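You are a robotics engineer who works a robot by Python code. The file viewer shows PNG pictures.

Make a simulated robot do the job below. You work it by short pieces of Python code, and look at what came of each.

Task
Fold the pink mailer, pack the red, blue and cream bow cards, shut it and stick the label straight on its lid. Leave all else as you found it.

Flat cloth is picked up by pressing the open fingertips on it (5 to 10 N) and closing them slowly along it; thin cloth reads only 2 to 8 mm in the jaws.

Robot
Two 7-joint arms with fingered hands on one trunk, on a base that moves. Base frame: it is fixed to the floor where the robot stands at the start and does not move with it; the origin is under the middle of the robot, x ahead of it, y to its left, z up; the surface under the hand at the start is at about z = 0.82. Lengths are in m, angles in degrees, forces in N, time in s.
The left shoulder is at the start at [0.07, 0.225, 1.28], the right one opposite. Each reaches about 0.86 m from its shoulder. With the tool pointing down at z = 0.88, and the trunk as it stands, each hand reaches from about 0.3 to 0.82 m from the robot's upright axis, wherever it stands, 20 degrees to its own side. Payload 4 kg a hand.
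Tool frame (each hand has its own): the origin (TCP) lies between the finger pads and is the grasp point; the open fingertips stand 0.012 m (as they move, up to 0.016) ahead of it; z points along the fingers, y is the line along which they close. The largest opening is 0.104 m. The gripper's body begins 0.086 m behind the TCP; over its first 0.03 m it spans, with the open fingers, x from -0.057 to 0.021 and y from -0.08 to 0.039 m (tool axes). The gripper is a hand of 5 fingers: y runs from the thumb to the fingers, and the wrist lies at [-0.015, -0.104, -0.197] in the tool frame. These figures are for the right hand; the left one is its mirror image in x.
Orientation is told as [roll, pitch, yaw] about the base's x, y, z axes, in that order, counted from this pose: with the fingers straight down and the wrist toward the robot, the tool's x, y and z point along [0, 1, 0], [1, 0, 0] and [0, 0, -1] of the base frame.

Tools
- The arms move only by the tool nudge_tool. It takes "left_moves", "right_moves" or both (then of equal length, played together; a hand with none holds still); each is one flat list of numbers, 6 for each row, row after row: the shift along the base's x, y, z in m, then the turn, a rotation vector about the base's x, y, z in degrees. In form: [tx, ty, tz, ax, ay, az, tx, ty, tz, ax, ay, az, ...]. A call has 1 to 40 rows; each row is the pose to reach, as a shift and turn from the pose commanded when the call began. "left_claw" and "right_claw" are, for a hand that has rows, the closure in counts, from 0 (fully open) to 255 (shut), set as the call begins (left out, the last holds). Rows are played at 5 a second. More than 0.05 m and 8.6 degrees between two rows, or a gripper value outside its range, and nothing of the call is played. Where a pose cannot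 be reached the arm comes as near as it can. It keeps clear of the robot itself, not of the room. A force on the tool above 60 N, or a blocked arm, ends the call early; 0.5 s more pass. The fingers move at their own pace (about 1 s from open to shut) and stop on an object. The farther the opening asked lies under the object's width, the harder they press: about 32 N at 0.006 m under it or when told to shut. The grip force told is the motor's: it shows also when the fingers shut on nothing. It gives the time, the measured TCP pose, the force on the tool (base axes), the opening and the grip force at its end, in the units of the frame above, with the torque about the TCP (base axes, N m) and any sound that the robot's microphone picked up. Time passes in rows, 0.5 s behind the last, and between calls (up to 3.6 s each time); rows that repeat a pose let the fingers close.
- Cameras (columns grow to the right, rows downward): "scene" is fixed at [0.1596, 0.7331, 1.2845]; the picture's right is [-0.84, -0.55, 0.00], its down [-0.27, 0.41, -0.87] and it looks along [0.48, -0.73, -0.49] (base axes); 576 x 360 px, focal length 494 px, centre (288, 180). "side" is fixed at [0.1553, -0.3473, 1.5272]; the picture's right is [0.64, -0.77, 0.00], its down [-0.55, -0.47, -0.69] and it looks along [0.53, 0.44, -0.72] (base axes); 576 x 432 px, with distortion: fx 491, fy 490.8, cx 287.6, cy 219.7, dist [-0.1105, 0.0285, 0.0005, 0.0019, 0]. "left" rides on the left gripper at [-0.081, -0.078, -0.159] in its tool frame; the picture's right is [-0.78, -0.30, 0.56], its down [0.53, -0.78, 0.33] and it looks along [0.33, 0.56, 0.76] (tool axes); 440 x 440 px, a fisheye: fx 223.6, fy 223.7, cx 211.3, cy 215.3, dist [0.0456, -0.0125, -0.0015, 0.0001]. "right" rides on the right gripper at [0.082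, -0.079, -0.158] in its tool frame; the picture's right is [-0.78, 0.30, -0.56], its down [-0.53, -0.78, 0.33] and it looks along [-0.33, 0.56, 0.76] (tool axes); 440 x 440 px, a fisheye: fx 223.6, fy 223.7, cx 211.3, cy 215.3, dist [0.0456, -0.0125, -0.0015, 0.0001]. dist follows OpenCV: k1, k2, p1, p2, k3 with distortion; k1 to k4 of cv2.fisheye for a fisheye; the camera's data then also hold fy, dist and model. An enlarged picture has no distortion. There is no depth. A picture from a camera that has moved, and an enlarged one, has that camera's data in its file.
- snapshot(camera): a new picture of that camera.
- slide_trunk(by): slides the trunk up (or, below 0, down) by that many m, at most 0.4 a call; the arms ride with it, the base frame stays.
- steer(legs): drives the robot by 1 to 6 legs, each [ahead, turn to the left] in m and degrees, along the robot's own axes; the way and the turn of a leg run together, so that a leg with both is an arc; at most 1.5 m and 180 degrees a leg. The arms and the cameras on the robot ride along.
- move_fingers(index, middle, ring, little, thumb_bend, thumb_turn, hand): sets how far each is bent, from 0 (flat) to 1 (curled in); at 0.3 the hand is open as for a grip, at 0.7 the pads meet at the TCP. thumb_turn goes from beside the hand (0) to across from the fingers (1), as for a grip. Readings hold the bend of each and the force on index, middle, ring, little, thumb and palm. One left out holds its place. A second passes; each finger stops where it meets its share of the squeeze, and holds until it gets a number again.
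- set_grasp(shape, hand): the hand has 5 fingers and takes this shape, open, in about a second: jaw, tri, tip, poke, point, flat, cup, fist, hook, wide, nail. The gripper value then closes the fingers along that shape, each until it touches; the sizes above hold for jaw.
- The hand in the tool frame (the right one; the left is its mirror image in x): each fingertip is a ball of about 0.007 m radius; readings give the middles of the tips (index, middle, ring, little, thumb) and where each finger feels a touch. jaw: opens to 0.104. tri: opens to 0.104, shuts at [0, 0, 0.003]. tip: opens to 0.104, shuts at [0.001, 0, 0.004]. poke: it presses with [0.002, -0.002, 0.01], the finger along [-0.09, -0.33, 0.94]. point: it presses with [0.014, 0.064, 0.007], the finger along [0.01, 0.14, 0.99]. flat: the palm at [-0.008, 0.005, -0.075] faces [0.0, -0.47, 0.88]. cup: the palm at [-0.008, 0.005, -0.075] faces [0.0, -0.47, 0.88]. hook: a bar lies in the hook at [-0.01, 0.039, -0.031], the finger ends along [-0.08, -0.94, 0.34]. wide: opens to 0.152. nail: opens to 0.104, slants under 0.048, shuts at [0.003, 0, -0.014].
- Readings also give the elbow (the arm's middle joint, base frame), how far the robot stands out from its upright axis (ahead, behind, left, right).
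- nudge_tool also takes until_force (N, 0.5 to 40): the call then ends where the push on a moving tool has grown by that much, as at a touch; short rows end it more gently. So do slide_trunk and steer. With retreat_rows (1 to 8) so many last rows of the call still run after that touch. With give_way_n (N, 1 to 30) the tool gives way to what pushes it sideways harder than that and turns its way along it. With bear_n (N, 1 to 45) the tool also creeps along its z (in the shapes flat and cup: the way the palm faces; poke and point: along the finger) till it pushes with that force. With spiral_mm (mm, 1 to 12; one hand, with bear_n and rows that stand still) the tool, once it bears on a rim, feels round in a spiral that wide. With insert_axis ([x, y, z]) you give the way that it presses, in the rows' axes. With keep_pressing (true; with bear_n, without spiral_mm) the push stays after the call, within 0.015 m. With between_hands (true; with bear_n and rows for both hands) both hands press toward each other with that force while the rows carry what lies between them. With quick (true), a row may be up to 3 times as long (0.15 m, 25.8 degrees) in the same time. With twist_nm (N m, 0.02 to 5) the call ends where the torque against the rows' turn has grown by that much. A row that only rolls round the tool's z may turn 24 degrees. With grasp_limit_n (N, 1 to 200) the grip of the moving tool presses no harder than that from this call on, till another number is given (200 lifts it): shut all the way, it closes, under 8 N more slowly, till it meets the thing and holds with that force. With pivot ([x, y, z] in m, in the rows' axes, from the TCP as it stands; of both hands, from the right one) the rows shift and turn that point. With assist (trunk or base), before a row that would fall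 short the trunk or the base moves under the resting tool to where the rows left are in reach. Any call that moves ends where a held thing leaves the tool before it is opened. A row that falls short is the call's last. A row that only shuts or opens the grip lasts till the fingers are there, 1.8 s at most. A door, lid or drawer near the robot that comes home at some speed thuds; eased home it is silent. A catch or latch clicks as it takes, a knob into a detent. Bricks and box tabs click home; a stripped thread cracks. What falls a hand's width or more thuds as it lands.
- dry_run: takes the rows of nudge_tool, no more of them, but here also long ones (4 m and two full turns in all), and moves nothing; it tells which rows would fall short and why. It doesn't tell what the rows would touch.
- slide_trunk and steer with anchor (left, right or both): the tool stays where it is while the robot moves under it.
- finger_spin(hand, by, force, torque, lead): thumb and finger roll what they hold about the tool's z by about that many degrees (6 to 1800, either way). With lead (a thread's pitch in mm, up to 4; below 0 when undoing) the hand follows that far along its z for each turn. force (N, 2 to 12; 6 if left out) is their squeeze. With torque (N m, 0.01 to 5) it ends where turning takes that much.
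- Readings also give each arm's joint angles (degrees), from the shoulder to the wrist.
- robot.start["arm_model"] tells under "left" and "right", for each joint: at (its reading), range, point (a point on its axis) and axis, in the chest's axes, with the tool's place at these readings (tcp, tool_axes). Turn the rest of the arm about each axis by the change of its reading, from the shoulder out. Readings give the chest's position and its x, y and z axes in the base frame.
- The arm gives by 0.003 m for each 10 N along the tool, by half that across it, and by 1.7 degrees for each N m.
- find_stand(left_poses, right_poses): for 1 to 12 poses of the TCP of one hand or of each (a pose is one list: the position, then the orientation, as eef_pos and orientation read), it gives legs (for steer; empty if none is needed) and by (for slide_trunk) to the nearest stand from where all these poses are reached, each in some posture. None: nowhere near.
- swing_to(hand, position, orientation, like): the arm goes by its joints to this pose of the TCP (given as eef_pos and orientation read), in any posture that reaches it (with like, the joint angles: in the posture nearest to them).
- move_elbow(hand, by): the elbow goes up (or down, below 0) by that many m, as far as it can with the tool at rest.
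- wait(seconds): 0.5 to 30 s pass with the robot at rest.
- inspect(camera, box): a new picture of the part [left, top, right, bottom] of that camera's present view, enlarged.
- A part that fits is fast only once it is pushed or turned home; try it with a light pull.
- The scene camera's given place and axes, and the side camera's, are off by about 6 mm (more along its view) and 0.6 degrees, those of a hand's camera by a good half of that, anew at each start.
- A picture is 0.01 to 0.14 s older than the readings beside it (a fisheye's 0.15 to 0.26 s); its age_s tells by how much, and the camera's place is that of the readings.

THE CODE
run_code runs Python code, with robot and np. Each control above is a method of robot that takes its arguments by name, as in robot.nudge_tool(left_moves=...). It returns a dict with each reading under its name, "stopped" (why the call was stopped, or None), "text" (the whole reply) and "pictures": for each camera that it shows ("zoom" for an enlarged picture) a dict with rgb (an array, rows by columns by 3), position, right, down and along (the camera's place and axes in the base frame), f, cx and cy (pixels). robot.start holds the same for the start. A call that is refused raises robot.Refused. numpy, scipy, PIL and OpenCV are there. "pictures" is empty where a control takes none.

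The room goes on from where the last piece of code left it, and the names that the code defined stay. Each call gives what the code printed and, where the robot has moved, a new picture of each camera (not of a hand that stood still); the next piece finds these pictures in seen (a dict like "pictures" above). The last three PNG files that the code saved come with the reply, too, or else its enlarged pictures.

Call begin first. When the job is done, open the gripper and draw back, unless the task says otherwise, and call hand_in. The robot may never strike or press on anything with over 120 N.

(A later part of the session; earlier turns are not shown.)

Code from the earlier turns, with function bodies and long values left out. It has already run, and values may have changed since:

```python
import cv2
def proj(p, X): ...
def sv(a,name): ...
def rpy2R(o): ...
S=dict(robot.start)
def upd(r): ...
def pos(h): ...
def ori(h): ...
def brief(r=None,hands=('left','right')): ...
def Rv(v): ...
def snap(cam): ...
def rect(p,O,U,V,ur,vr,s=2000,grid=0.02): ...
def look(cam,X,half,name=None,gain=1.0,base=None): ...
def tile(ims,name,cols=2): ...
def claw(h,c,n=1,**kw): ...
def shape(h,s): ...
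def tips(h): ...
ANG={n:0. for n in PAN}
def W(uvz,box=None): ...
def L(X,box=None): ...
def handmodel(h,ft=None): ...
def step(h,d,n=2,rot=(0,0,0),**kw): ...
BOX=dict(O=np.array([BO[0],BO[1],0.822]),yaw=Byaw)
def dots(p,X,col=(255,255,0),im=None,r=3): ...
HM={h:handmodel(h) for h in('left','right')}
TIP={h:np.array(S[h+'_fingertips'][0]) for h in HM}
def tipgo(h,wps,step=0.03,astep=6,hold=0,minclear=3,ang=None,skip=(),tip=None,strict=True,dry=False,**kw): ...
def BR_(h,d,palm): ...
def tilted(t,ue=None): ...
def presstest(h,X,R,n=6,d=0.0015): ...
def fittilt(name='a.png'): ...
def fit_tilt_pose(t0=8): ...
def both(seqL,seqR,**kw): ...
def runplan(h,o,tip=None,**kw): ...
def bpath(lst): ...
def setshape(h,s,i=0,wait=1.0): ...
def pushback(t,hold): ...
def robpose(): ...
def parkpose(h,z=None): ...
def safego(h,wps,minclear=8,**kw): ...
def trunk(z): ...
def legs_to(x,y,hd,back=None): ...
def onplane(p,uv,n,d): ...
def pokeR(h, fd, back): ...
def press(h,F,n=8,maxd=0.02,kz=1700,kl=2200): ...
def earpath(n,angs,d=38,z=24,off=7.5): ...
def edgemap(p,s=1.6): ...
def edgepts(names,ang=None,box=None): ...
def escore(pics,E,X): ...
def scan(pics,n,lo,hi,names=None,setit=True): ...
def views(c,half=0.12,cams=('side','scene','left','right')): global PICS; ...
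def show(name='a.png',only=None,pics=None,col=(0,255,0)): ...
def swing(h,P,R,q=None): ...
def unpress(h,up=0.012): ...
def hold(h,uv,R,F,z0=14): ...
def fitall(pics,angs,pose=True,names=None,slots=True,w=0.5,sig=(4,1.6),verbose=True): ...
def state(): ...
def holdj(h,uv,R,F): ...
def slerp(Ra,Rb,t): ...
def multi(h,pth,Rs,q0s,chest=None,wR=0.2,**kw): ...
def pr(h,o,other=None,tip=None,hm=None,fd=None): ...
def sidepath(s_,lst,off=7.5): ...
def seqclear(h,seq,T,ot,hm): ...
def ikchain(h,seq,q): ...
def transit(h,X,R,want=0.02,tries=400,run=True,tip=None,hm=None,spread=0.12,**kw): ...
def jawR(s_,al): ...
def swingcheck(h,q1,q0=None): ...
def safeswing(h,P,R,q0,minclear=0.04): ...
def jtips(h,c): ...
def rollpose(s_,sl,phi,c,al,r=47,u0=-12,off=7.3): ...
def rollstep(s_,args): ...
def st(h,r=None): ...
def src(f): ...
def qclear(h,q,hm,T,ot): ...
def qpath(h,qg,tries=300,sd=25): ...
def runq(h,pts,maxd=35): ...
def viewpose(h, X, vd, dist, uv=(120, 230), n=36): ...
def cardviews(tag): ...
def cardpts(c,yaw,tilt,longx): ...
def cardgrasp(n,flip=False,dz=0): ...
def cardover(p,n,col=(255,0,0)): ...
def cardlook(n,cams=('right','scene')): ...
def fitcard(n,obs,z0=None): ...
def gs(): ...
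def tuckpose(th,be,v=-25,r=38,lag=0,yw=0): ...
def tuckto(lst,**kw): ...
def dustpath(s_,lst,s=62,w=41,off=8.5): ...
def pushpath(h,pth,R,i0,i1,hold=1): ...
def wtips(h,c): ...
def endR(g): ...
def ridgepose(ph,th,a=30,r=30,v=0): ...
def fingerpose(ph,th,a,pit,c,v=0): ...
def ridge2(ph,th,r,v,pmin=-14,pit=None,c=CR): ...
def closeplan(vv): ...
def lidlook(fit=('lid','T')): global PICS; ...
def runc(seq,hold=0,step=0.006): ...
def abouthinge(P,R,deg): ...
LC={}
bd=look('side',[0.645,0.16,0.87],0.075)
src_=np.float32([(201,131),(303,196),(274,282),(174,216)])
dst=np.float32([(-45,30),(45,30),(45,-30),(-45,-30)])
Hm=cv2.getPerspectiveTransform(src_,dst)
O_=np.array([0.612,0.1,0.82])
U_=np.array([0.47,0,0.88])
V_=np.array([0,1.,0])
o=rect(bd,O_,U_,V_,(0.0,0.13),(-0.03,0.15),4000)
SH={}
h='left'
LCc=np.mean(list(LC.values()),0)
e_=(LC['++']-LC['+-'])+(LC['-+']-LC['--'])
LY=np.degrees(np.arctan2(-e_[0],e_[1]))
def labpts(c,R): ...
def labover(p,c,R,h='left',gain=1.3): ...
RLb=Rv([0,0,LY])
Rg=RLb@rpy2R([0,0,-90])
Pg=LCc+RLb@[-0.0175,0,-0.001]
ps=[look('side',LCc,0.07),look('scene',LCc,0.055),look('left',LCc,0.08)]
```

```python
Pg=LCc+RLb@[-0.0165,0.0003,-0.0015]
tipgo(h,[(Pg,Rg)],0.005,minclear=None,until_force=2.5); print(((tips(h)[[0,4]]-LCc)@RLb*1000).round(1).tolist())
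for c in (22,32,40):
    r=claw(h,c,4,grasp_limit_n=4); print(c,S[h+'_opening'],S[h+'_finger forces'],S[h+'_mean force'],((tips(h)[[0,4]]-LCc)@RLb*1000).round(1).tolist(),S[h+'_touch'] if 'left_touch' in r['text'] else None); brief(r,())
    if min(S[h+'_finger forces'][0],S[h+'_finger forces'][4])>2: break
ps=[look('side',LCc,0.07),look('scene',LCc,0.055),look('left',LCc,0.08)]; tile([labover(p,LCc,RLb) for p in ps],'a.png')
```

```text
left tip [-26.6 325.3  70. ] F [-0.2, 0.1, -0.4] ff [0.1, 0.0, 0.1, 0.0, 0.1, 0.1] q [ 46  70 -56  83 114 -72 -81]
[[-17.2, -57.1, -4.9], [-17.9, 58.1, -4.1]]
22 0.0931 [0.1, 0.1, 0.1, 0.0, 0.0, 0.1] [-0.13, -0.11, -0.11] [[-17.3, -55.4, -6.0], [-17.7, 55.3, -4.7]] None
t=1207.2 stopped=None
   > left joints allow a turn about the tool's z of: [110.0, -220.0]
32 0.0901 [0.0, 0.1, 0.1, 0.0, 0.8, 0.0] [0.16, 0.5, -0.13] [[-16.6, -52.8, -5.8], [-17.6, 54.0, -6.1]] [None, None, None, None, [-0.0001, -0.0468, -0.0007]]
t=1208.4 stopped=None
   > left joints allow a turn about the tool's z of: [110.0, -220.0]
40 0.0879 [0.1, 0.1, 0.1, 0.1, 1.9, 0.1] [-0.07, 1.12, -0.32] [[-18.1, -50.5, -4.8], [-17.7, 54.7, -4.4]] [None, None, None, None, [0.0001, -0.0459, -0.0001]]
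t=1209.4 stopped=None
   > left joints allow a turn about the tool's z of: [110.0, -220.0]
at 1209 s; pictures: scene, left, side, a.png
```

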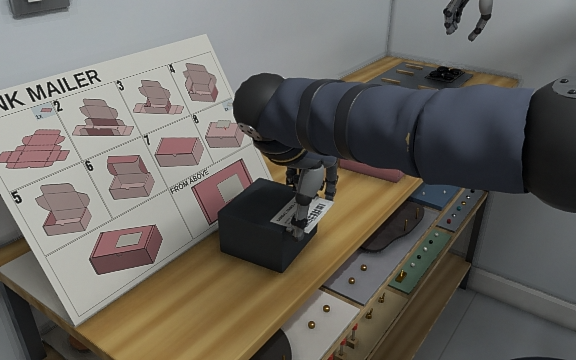

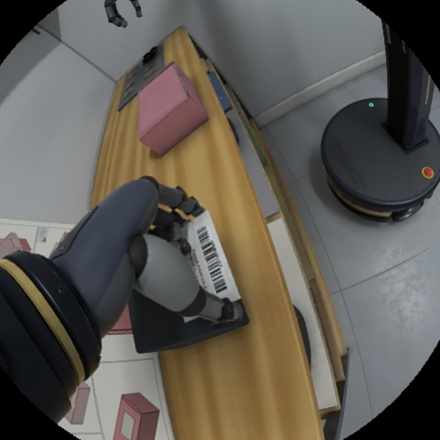

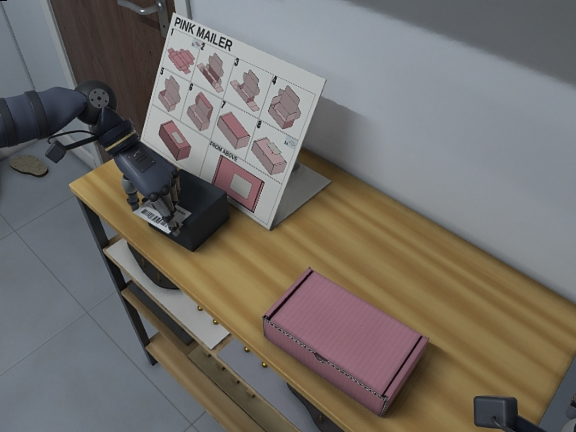

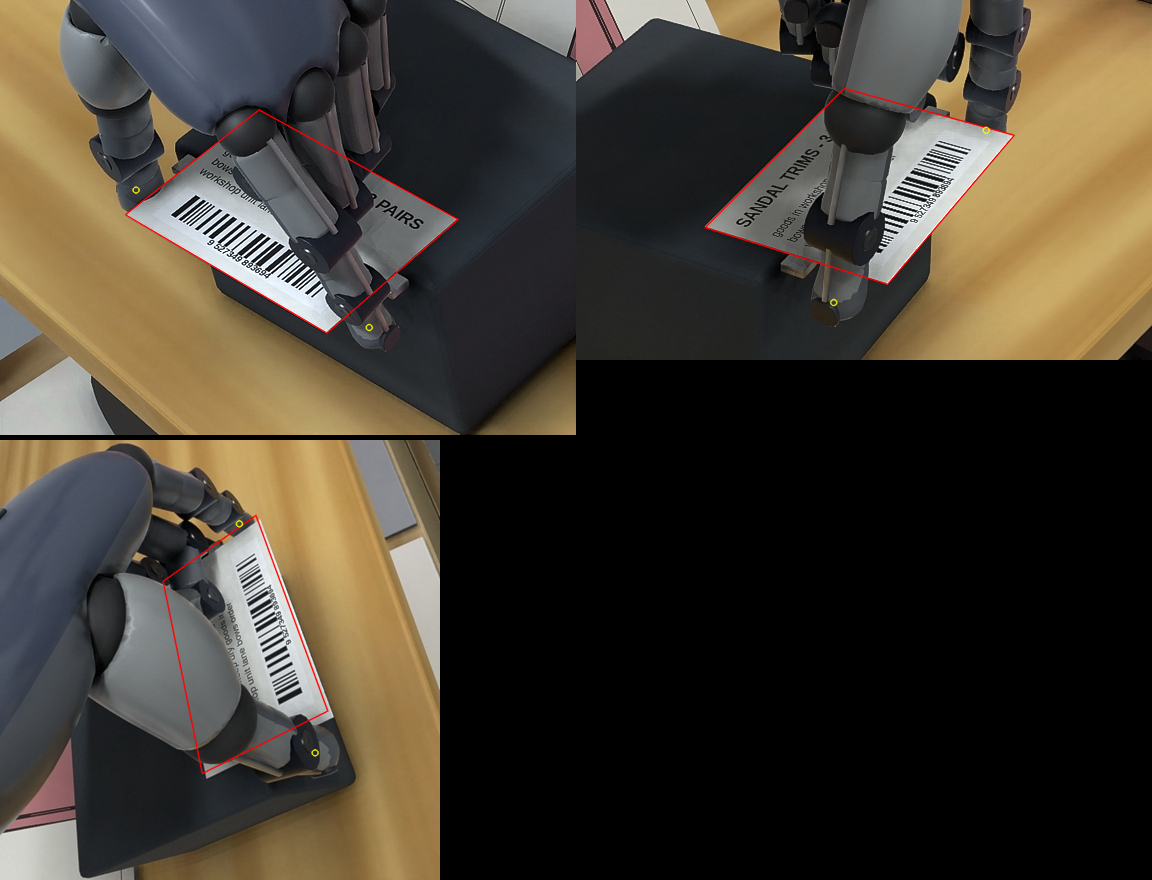

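```python
def ls(r=None): 
    print('  ',S[h+'_opening'],S[h+'_finger forces'],S[h+'_wrist_force'],S.get(h+'_mean force'),((tips(h)[[0,4]]-LCc)@RLb*1000).round(1).tolist(),[t for t in S[h+'_touch'] if t] if r is None or 'left_touch' in r['text'] else None)
    if r is not None:
        for l in r['text'].split('\n'):
            if 'heard' in l or 'stopped' in l: print('    >',l)
r=step(h,RLb@[0,0.001,0],3); ls(r)
r=claw(h,50,5,grasp_limit_n=6); ls(r)
ps=[look('side',LCc,0.07),look('scene',LCc,0.055),look('left',LCc,0.08)]; tile([labover(p,LCc,RLb) for p in ps],'a.png')
```

```text
0.0865 [0.2, 0.1, 0.1, 0.0, 2.4, 0.0] [0.0, 3.2, 1.2] [-0.09, 2.04, 0.15] [[-16.3, -50.6, -5.5], [-15.7, 52.5, -5.2]] [[0.0001, 0.0438, -0.0002], [-0.0011, -0.0457, -0.0016]]
   0.0859 [5.2, 0.1, 0.0, 0.0, 7.2, 0.1] [-1.0, 2.7, 0.5] [-0.39, 2.19, 0.13] [[-16.0, -48.3, -6.1], [-15.4, 51.7, -5.0]] [[-0.0002, 0.0439, -0.0001], [0.0003, -0.0454, -0.0009]]
at 1212 s; pictures: scene, side, a.png
```

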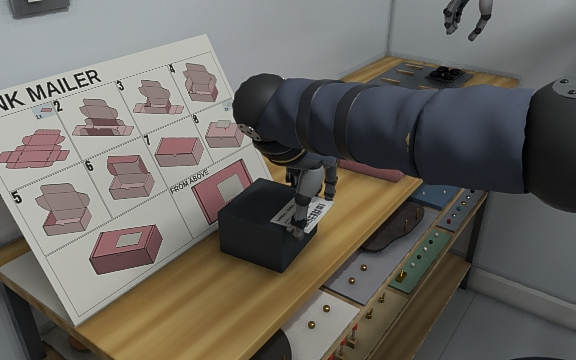

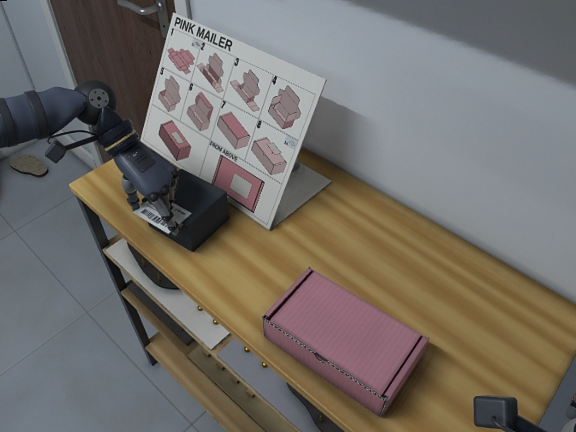

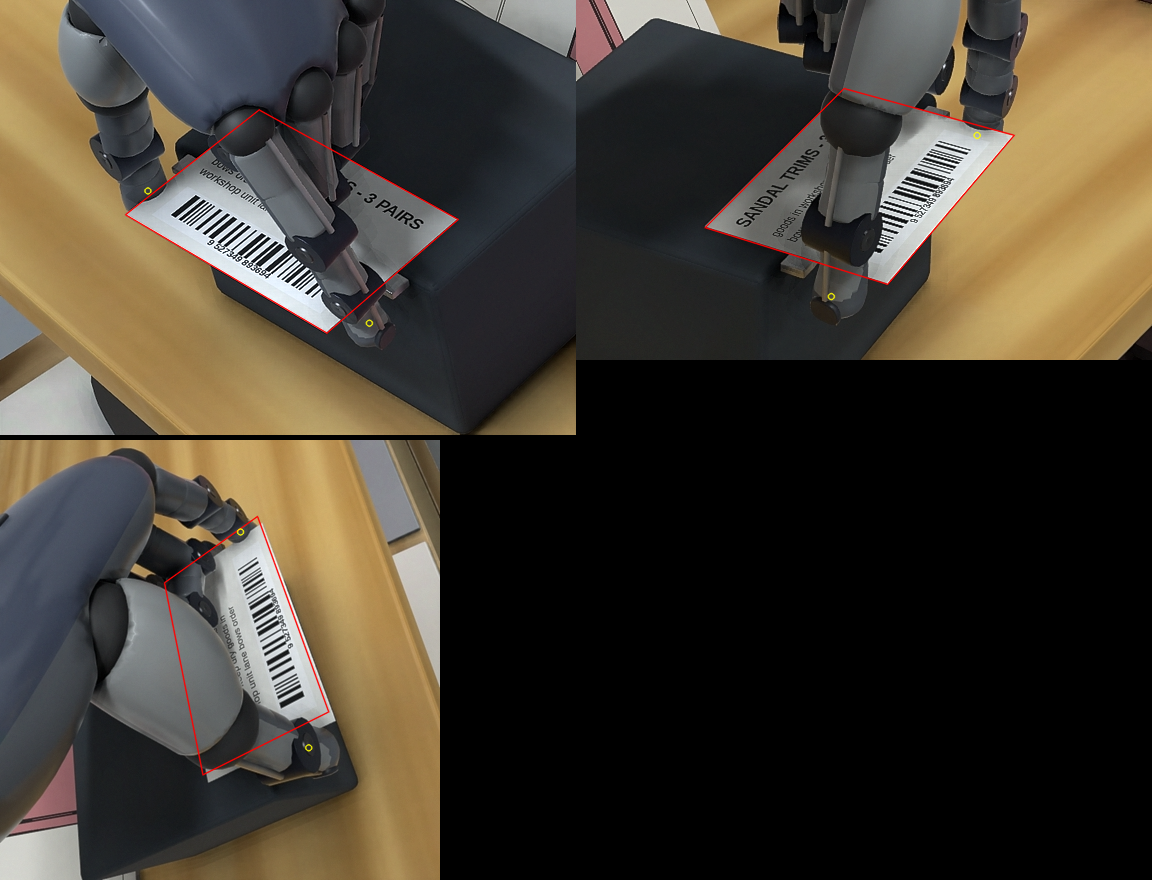

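```python
r=step(h,RLb@[0,0.001,0],3); ls(r)
for k in range(5):
    r=step(h,RLb@[-0.0012,0,0.0003],3); ls(r)
    if abs(S[h+'_mean force'][0])>4 or r['stopped']: break
ps=[look('side',LCc,0.07),look('scene',LCc,0.055),look('left',LCc,0.08)]; tile([labover(p,LCc,RLb) for p in ps],'a.png')
```

```text
0.0858 [5.7, 0.0, 0.0, 0.0, 6.8, 0.1] [0.0, 0.9, 0.1] [-0.64, 1.19, -0.18] [[-16.0, -49.3, -5.4], [-15.3, 52.0, -5.2]] [[0.0006, 0.0441, 0.0007], [0.0001, -0.0451, -0.001]]
   0.0859 [6.4, 0.0, 0.0, 0.0, 6.5, 0.0] [0.9, -0.8, 0.1] [0.56, 0.46, 0.37] [[-18.5, -48.5, -5.4], [-17.7, 52.0, -5.2]] [[0.0, 0.0448, -0.0004], [0.0013, -0.0444, -0.0017]]
   0.0858 [6.3, 0.0, 0.0, 0.0, 6.3, 0.0] [-0.8, -0.6, -1.5] [0.04, -0.49, 0.29] [[-20.5, -48.8, -4.4], [-19.2, 51.7, -4.0]] [[0.0, 0.0445, 0.0005], [0.001, -0.0452, -0.0015]]
   0.0858 [6.3, 0.1, 0.0, 0.0, 6.3, 0.0] [0.5, -0.3, 0.6] [-0.6, 0.25, -0.03] [[-23.2, -48.4, -3.8], [-21.9, 52.1, -3.4]] [[-0.0005, 0.0436, 0.0001], [0.0013, -0.0451, -0.0005]]
   0.0858 [6.4, 0.1, 0.0, 0.0, 6.3, 0.0] [0.1, 0.6, 0.3] [-0.35, -0.22, -0.27] [[-22.4, -49.0, -5.0], [-21.1, 51.5, -4.6]] [[0.0006, 0.045, -0.0002], [0.0009, -0.0456, -0.0011]]
   0.0858 [6.4, 0.0, 0.0, 0.0, 6.4, 0.0] [-0.4, -0.4, -0.4] [-0.11, -0.1, 0.03] [[-23.8, -47.5, -2.8], [-22.5, 53.0, -2.4]] [[0.0, 0.0449, 0.0004], [0.0005, -0.0449, -0.0012]]
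at 1216 s; pictures: scene, left, side, a.png
```

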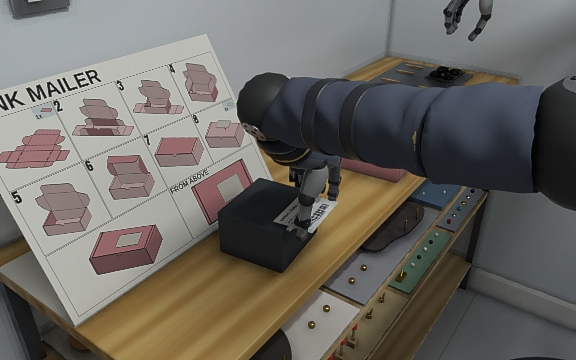

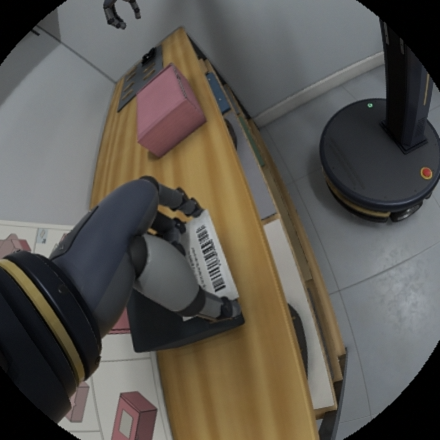

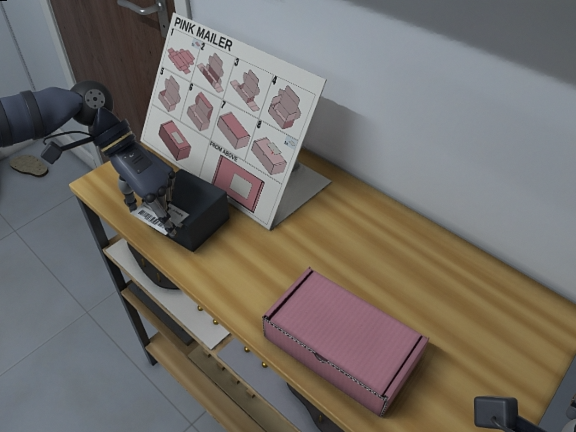

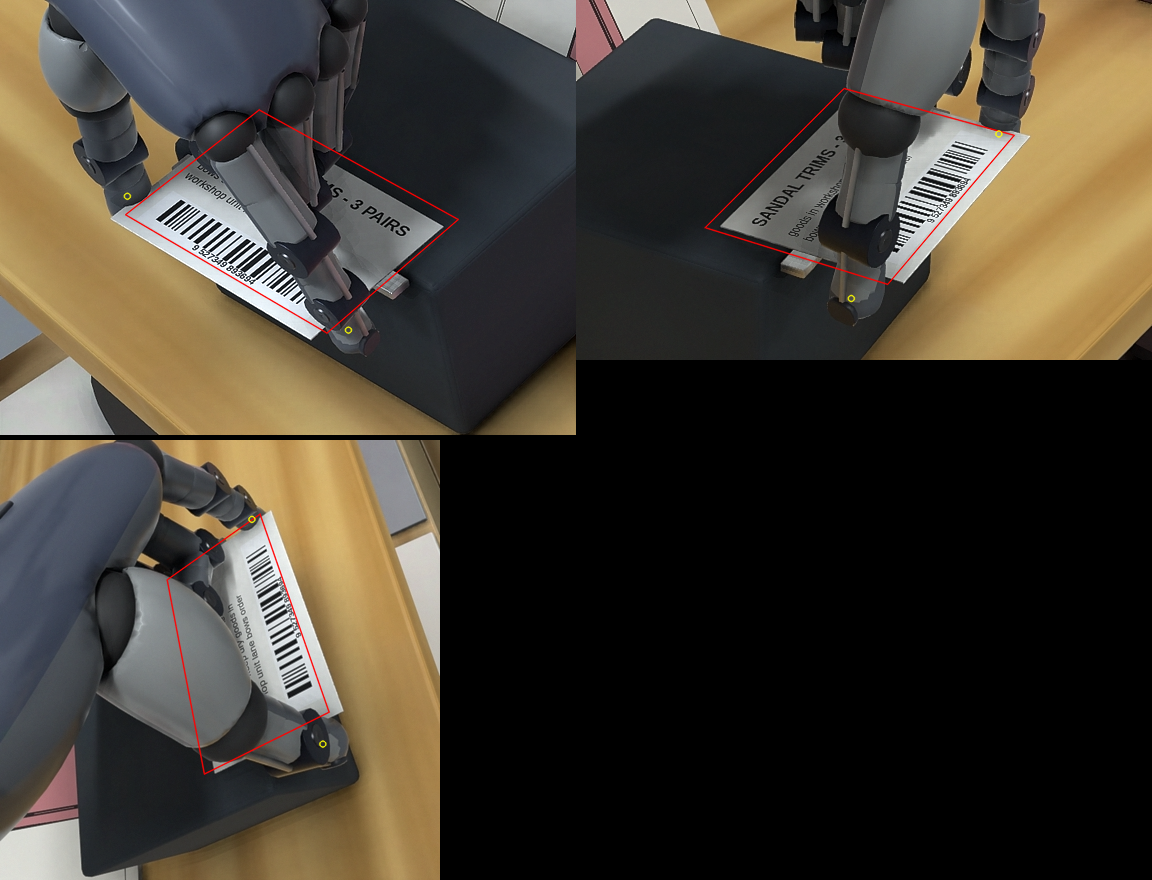

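```python
r=tipgo(h,[(pos(h)+[0,0,0.02],Rg)],0.005,minclear=None,hold=3); ls(r)
r=upd(robot.wait(seconds=2)); ls(r)
def labguess():
    Rl=ori(h)@rpy2R([0,0,-90]).T; return pos(h)+Rl@[0.0165,0,0.0008],Rl
c_,R_=labguess()
ps=[look('side',c_,0.07),look('scene',c_,0.055),look('left',c_,0.08)]; tile([labover(p,c_,R_) for p in ps],'a.png')
```

```text
left tip [-32.4 333.   92. ] F [-0.9, 0.6, -0.5] ff [6.3, 0.0, 0.0, 0.0, 6.4, 0.0] q [ 47  72 -55  86 115 -73 -80]
   0.0872 [6.3, 0.0, 0.0, 0.0, 6.4, 0.0] [-0.9, 0.6, -0.5] [0.28, -0.08, 0.12] [[-22.5, -49.1, 17.1], [-22.3, 51.4, 17.2]] [[-0.0006, 0.0461, -0.0011], [0.0003, -0.0444, 0.0005]]
   0.0881 [5.9, 0.1, 0.0, 0.0, 5.9, 0.0] [-0.1, 0.3, 0.1] [-0.08, -0.13, 0.11] [[-22.7, -49.2, 16.9], [-22.4, 51.3, 17.0]] [[-0.0013, 0.0457, -0.0001], [-0.0002, -0.0437, 0.0]]
at 1220 s; pictures: scene, left, side, a.png
```

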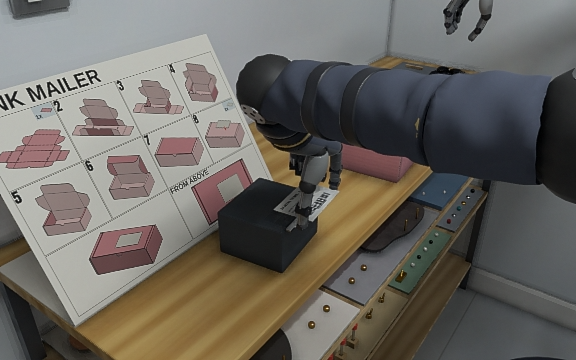

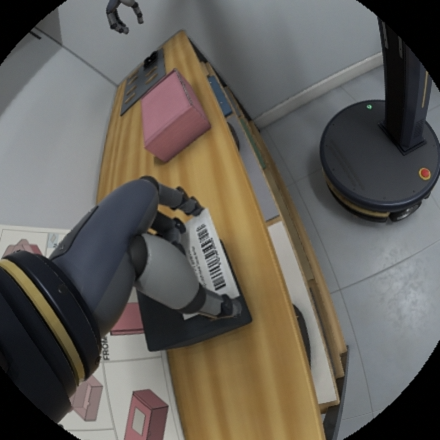

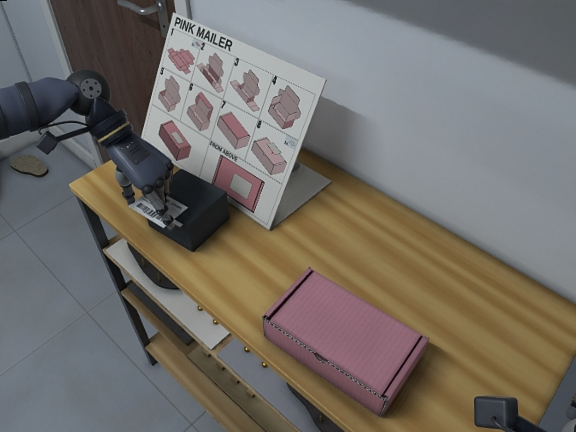

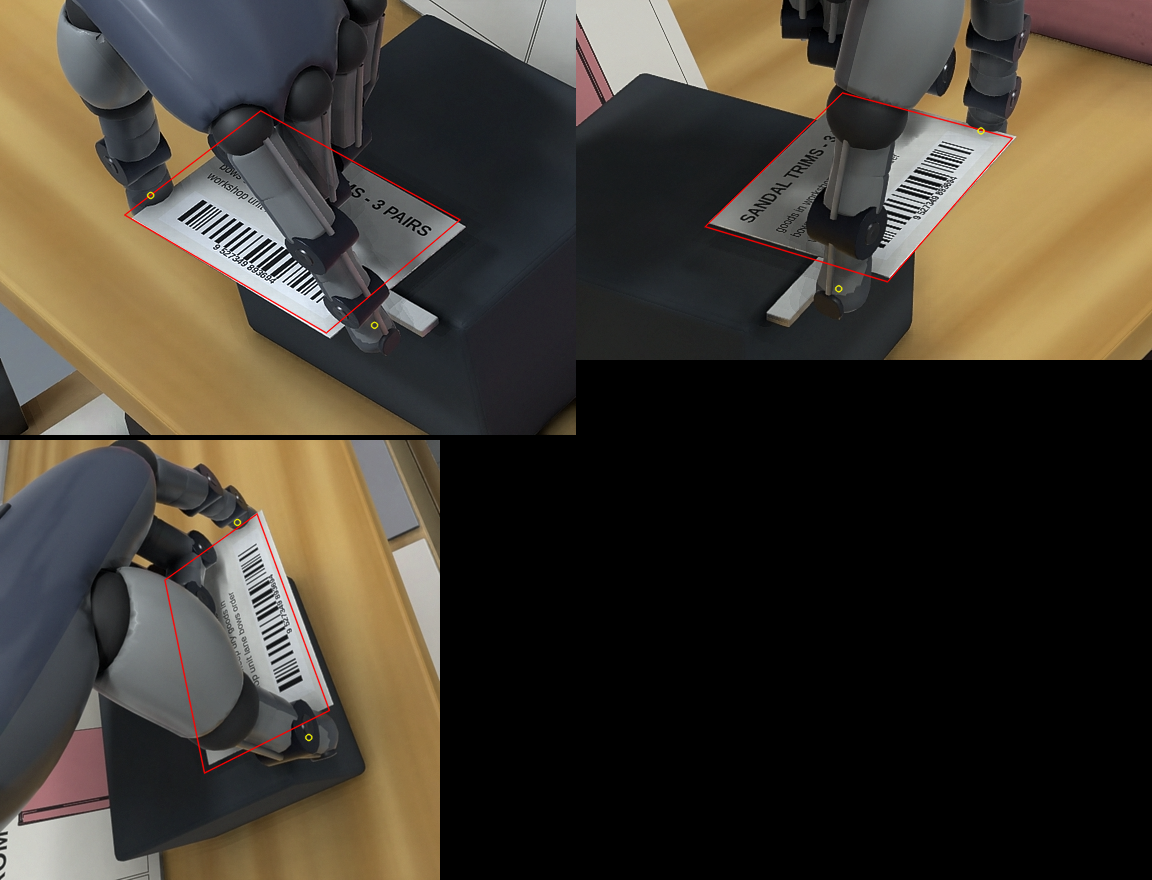

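```python
import inspect as _i
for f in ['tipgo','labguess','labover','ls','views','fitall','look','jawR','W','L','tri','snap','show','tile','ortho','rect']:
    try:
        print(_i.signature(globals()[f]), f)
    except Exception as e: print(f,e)
print(BOX,ANG)
print(pos('left'),ori('left'))
print(labguess())
PICS=views([0,0,40],0.14)
```

```text
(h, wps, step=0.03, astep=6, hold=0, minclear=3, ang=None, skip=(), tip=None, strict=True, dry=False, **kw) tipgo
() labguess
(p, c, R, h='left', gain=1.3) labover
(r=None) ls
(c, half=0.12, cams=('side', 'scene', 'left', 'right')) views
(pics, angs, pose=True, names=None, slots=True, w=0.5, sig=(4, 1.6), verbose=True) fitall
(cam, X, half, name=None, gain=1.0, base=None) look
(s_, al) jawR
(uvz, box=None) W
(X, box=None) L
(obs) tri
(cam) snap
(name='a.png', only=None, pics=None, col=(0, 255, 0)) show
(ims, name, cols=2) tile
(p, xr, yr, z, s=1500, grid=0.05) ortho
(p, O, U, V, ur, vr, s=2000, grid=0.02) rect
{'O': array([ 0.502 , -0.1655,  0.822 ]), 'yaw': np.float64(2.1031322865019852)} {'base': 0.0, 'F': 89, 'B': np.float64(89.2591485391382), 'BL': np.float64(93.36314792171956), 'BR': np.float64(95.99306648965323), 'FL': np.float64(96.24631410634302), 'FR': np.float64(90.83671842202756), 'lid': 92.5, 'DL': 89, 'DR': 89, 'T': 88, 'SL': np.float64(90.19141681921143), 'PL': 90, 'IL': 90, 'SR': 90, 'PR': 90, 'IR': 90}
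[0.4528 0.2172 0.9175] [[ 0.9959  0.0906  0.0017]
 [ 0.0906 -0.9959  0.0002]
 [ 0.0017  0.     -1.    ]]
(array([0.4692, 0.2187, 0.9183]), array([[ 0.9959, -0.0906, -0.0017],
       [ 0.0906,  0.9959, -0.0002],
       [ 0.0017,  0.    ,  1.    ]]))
at 1220 s; pictures: 2073_zoom.png, 2075_zoom.png, 2077_zoom.png
```

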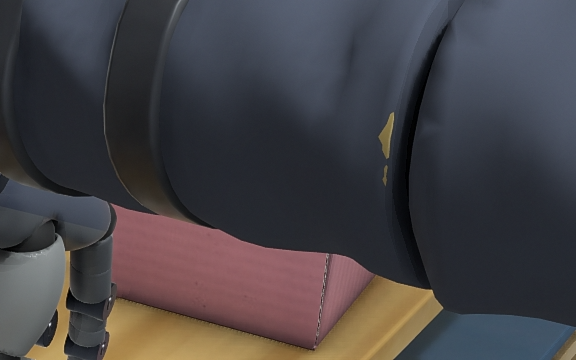

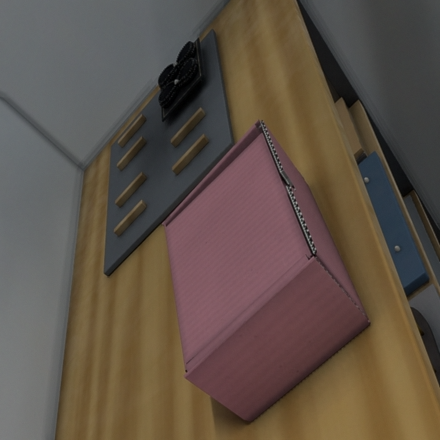

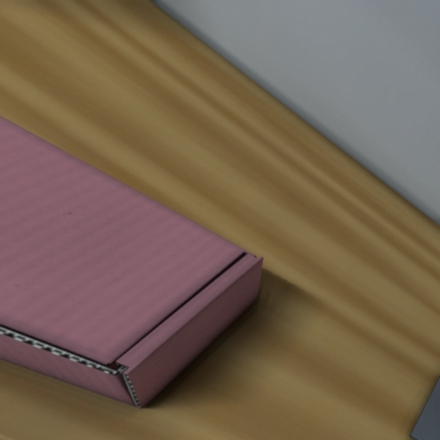

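```python
import copy
B0=copy.deepcopy(BOX)
fitall(PICS,[],names=['base','F','B','SL','SR','PL','PR'])
print(BOX)
show('a.png',pics=PICS)
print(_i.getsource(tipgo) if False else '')
print([ (k, np.round(p['position'],3)) for k,p in (PICS.items() if isinstance(PICS,dict) else enumerate(PICS))])
```

```text
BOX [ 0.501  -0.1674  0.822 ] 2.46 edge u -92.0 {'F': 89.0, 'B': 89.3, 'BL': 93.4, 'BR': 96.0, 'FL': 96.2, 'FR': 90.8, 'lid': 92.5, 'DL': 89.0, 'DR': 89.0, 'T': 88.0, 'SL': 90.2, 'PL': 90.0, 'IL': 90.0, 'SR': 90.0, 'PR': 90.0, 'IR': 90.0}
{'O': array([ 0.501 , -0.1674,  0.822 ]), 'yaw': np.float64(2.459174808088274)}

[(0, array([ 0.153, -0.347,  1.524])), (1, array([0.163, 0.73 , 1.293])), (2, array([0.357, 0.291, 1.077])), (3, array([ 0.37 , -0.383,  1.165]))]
at 1220 s; pictures: a.png
```

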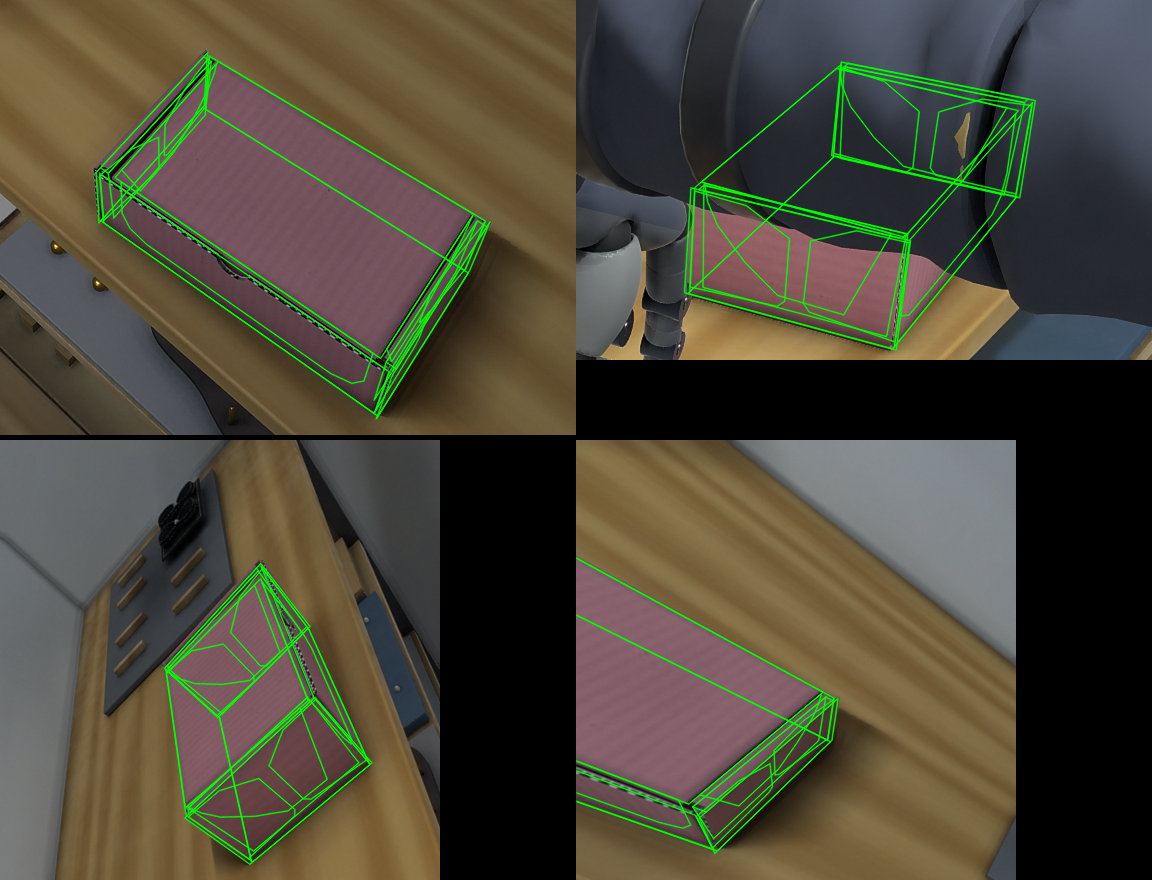

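```python
p=snap('side'); q=snap('scene')
from PIL import Image
a=look('side',np.array([0.72,0.25,0.9]),0.2)
tile([p['rgb'],q['rgb'],a['rgb']],'a.png',cols=2)
```

```text
at 1220 s; pictures: a.png
```

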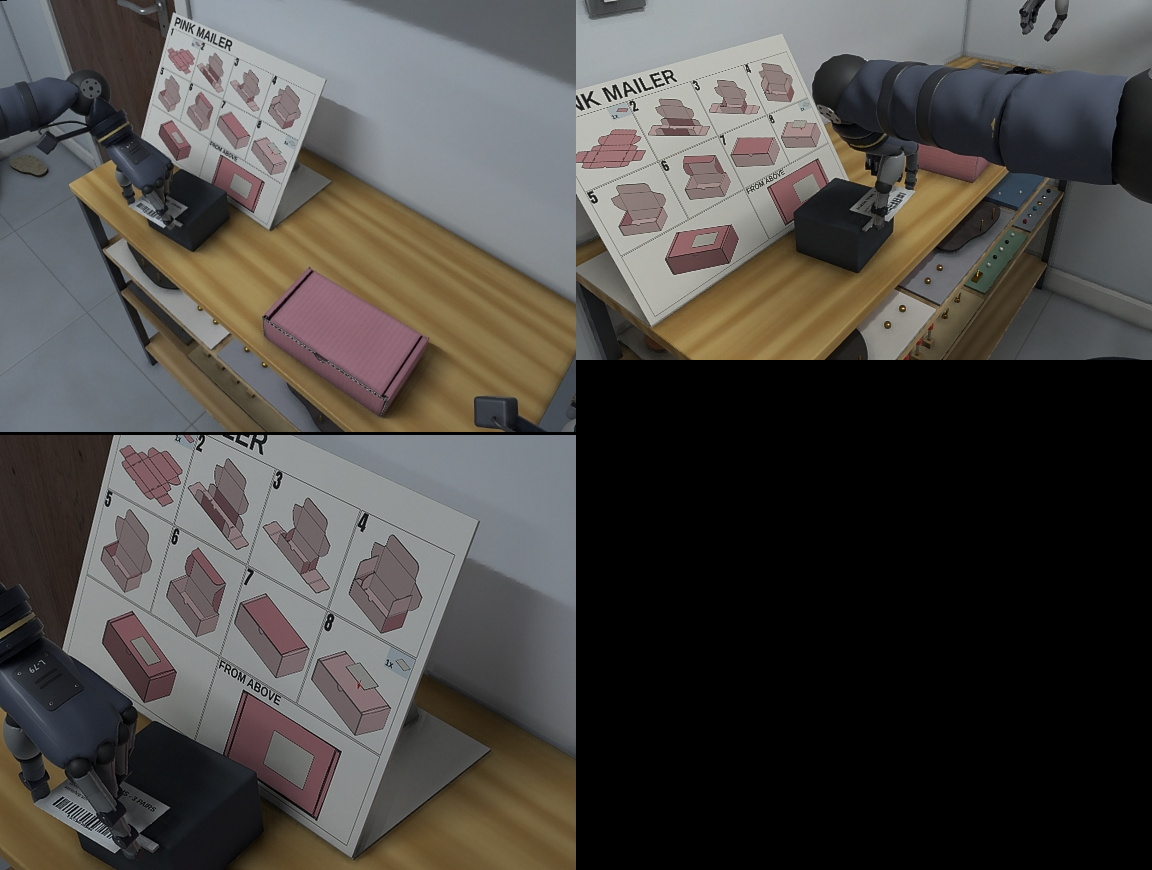

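```python
Rl=jawR('L',0)
print(np.round(Rl,3))
X0=pos('left').copy(); Rg0=ori('left').copy()
Xa=np.array([0.470,0.20,0.930])
Xb=W([-16.5,-17.5,105])
print(Xb)
print(np.round(tips('left'),4) if callable(tips) else tips)
try:
    r=tipgo('left',[(Xa,Rg0),(Xb,Rl)],step=0.015,astep=3,dry=True)
    print(r)
except Exception as e: print('E',e)
```

```text
[[ 0.999  0.043  0.   ]
 [ 0.043 -0.999  0.   ]
 [ 0.     0.    -1.   ]]
[ 0.4853 -0.1856  0.927 ]
[[0.4574 0.166  0.9138]
 [0.4617 0.221  0.9764]
 [0.4775 0.2224 0.9834]
 [0.4886 0.2267 0.9883]
 [0.4484 0.2661 0.9139]]
every row is in reach
left fingertips at the last pose, as now bent (base frame): [[0.487, -0.237, 0.922], [0.494, -0.183, 0.985], [0.51, -0.181, 0.992], [0.522, -0.178, 0.997], [0.483, -0.137, 0.923]]
None
at 1220 s; pictures: scene, side
```

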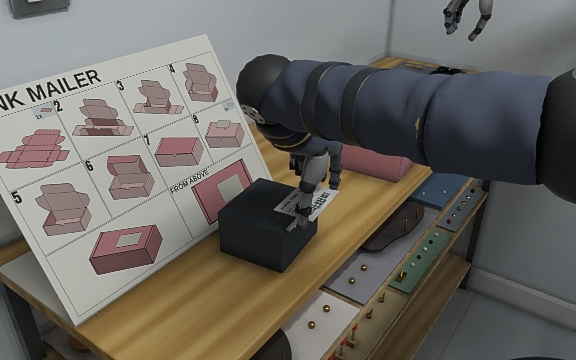

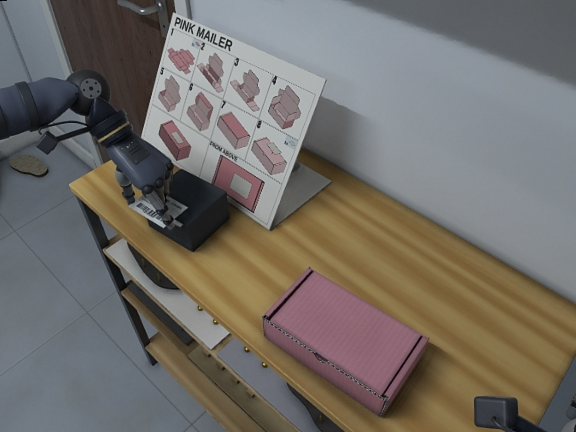

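```python
Xm=np.array([0.480,0.04,0.930])
try:
    r=tipgo('left',[(Xa,Rg0),(Xm,Rl)],step=0.008,astep=2,hold=1)
    ls(r)
except Exception as e: print('E',e); ls()
```

```text
left tip [-12.5 156.7 103.6] F [0.5, 0.0, 0.0] ff [5.8, 0.0, 0.0, 0.0, 5.9, 0.1] q [ 54  55 -59  96 100 -69 -54]
   0.0876 [5.8, 0.0, 0.0, 0.0, 5.9, 0.1] [0.5, 0.0, 0.0] [-0.08, -0.13, 0.11] [[-14.7, -228.1, 28.7], [-9.7, -127.7, 28.5]] [[-0.0009, 0.0466, 0.0002], [0.0003, -0.0436, -0.0002]]
at 1225 s; pictures: scene, left, side
```

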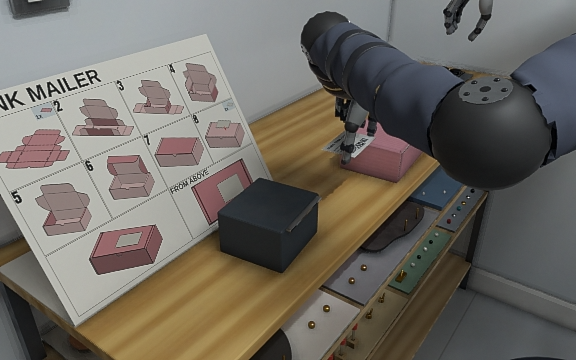

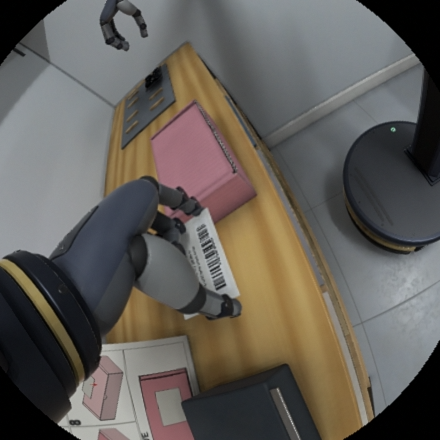

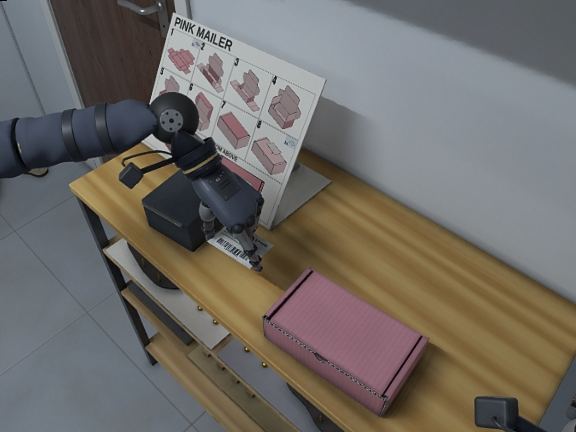

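```python
try:
    r=tipgo('left',[(Xb,Rl)],step=0.008,astep=2,hold=2)
    ls(r)
except Exception as e: print('E',e); ls()
c,R=labguess()
print(L(c),L(pos('left')))
PP={cam:look(cam,c,0.13) for cam in ['side','scene','left']}
PP['right']=snap('right')
ims=[labover(PP[k],c,R) for k in ['side','scene','left']]+[PP['right']['rgb']]
tile(ims,'a.png',cols=2)
```

```text
left tip [-17.1 -68.9 101.2] F [0.5, -0.7, 0.1] ff [5.9, 0.1, 0.1, 0.0, 6.1, 0.1] q [ 62  25 -69  89  82 -65 -29]
   0.0878 [5.9, 0.1, 0.1, 0.0, 6.1, 0.1] [0.5, -0.7, 0.1] [-0.13, -0.47, -0.27] [[-30.3, -453.1, 26.4], [-25.1, -351.9, 27.4]] [[-0.0013, 0.0453, 0.0014], [0.0001, -0.0438, 0.0002]]
[ -0.6626 -17.4791 105.9712] [-17.164  -17.5156 105.2   ]
at 1232 s; pictures: scene, left, side, a.png
```

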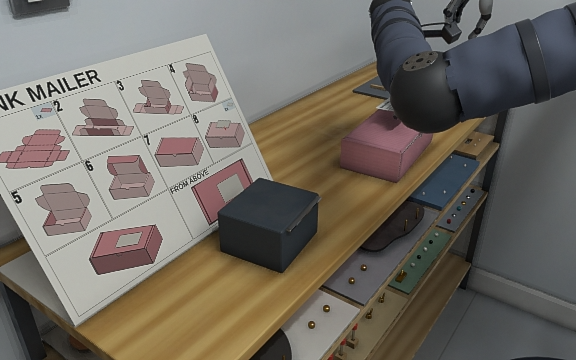

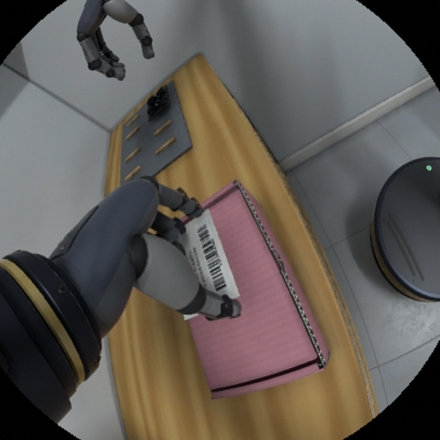

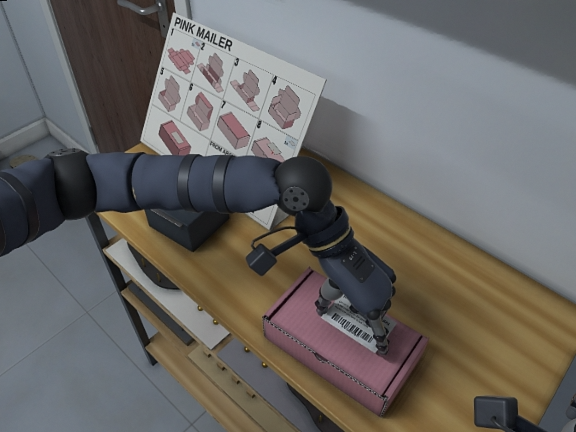

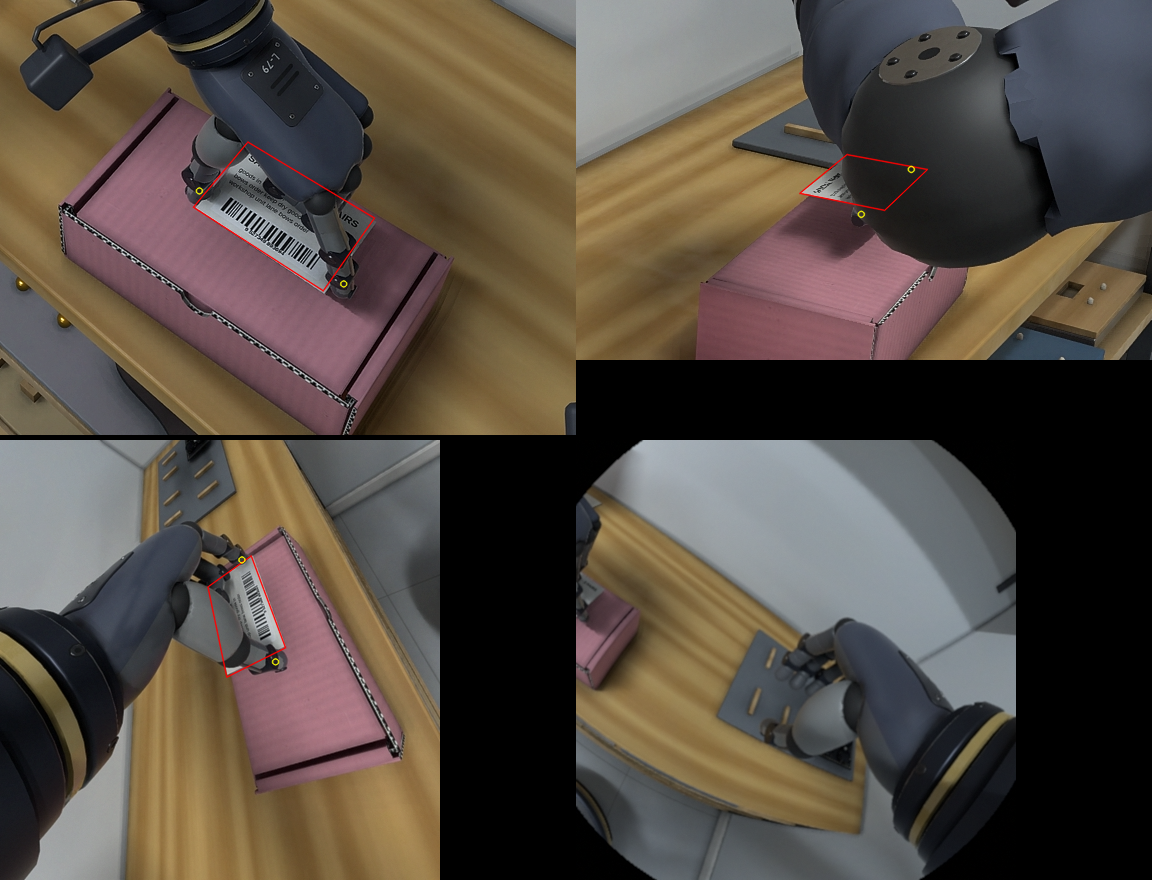

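```python
try:
    r=tipgo('left',[(W([-16.0,-17.5,79]),Rl)],step=0.005,astep=2,hold=2,minclear=-50,until_force=3)
    ls(r); print(r['stopped'])
except Exception as e: print('E',e); ls()
c,R=labguess()
print(L(c),L(pos('left')), [np.round(L(t),1) for t in tips('left')])
PP={cam:look(cam,c,0.125) for cam in ['side','left']}
PP['side2']=look('side',c,0.065); PP['left2']=look('left',c,0.065)
ims=[PP[k]['rgb'] for k in ['side','side2','left','left2']]
tile(ims,'a.png',cols=2)
```

```text
left tip [-15.1 -69.7  76.5] F [1.0, 0.3, 0.2] ff [6.0, 0.1, 0.0, 0.0, 6.0, 0.0] q [ 60  24 -70  87  81 -63 -33]
   0.0878 [6.0, 0.1, 0.0, 0.0, 6.0, 0.0] [1.0, 0.3, 0.2] [-0.03, 0.04, 0.07] [[-28.3, -454.1, 1.6], [-22.2, -352.8, 1.9]] [[-0.001, 0.0461, 0.0021], [0.0003, -0.0446, 0.0002]]
None
[  1.8005 -18.4242  80.9576] [-14.6963 -18.3223  80.1   ] [array([-15.1, -69.7,  76.5]), array([ -5.6, -15.3, 139. ]), array([ 10.3, -15.5, 146.1]), array([ 21.7, -12.2, 150.9]), array([-14. ,  31.7,  76.8])]
at 1234 s; pictures: scene, left, side, a.png
```

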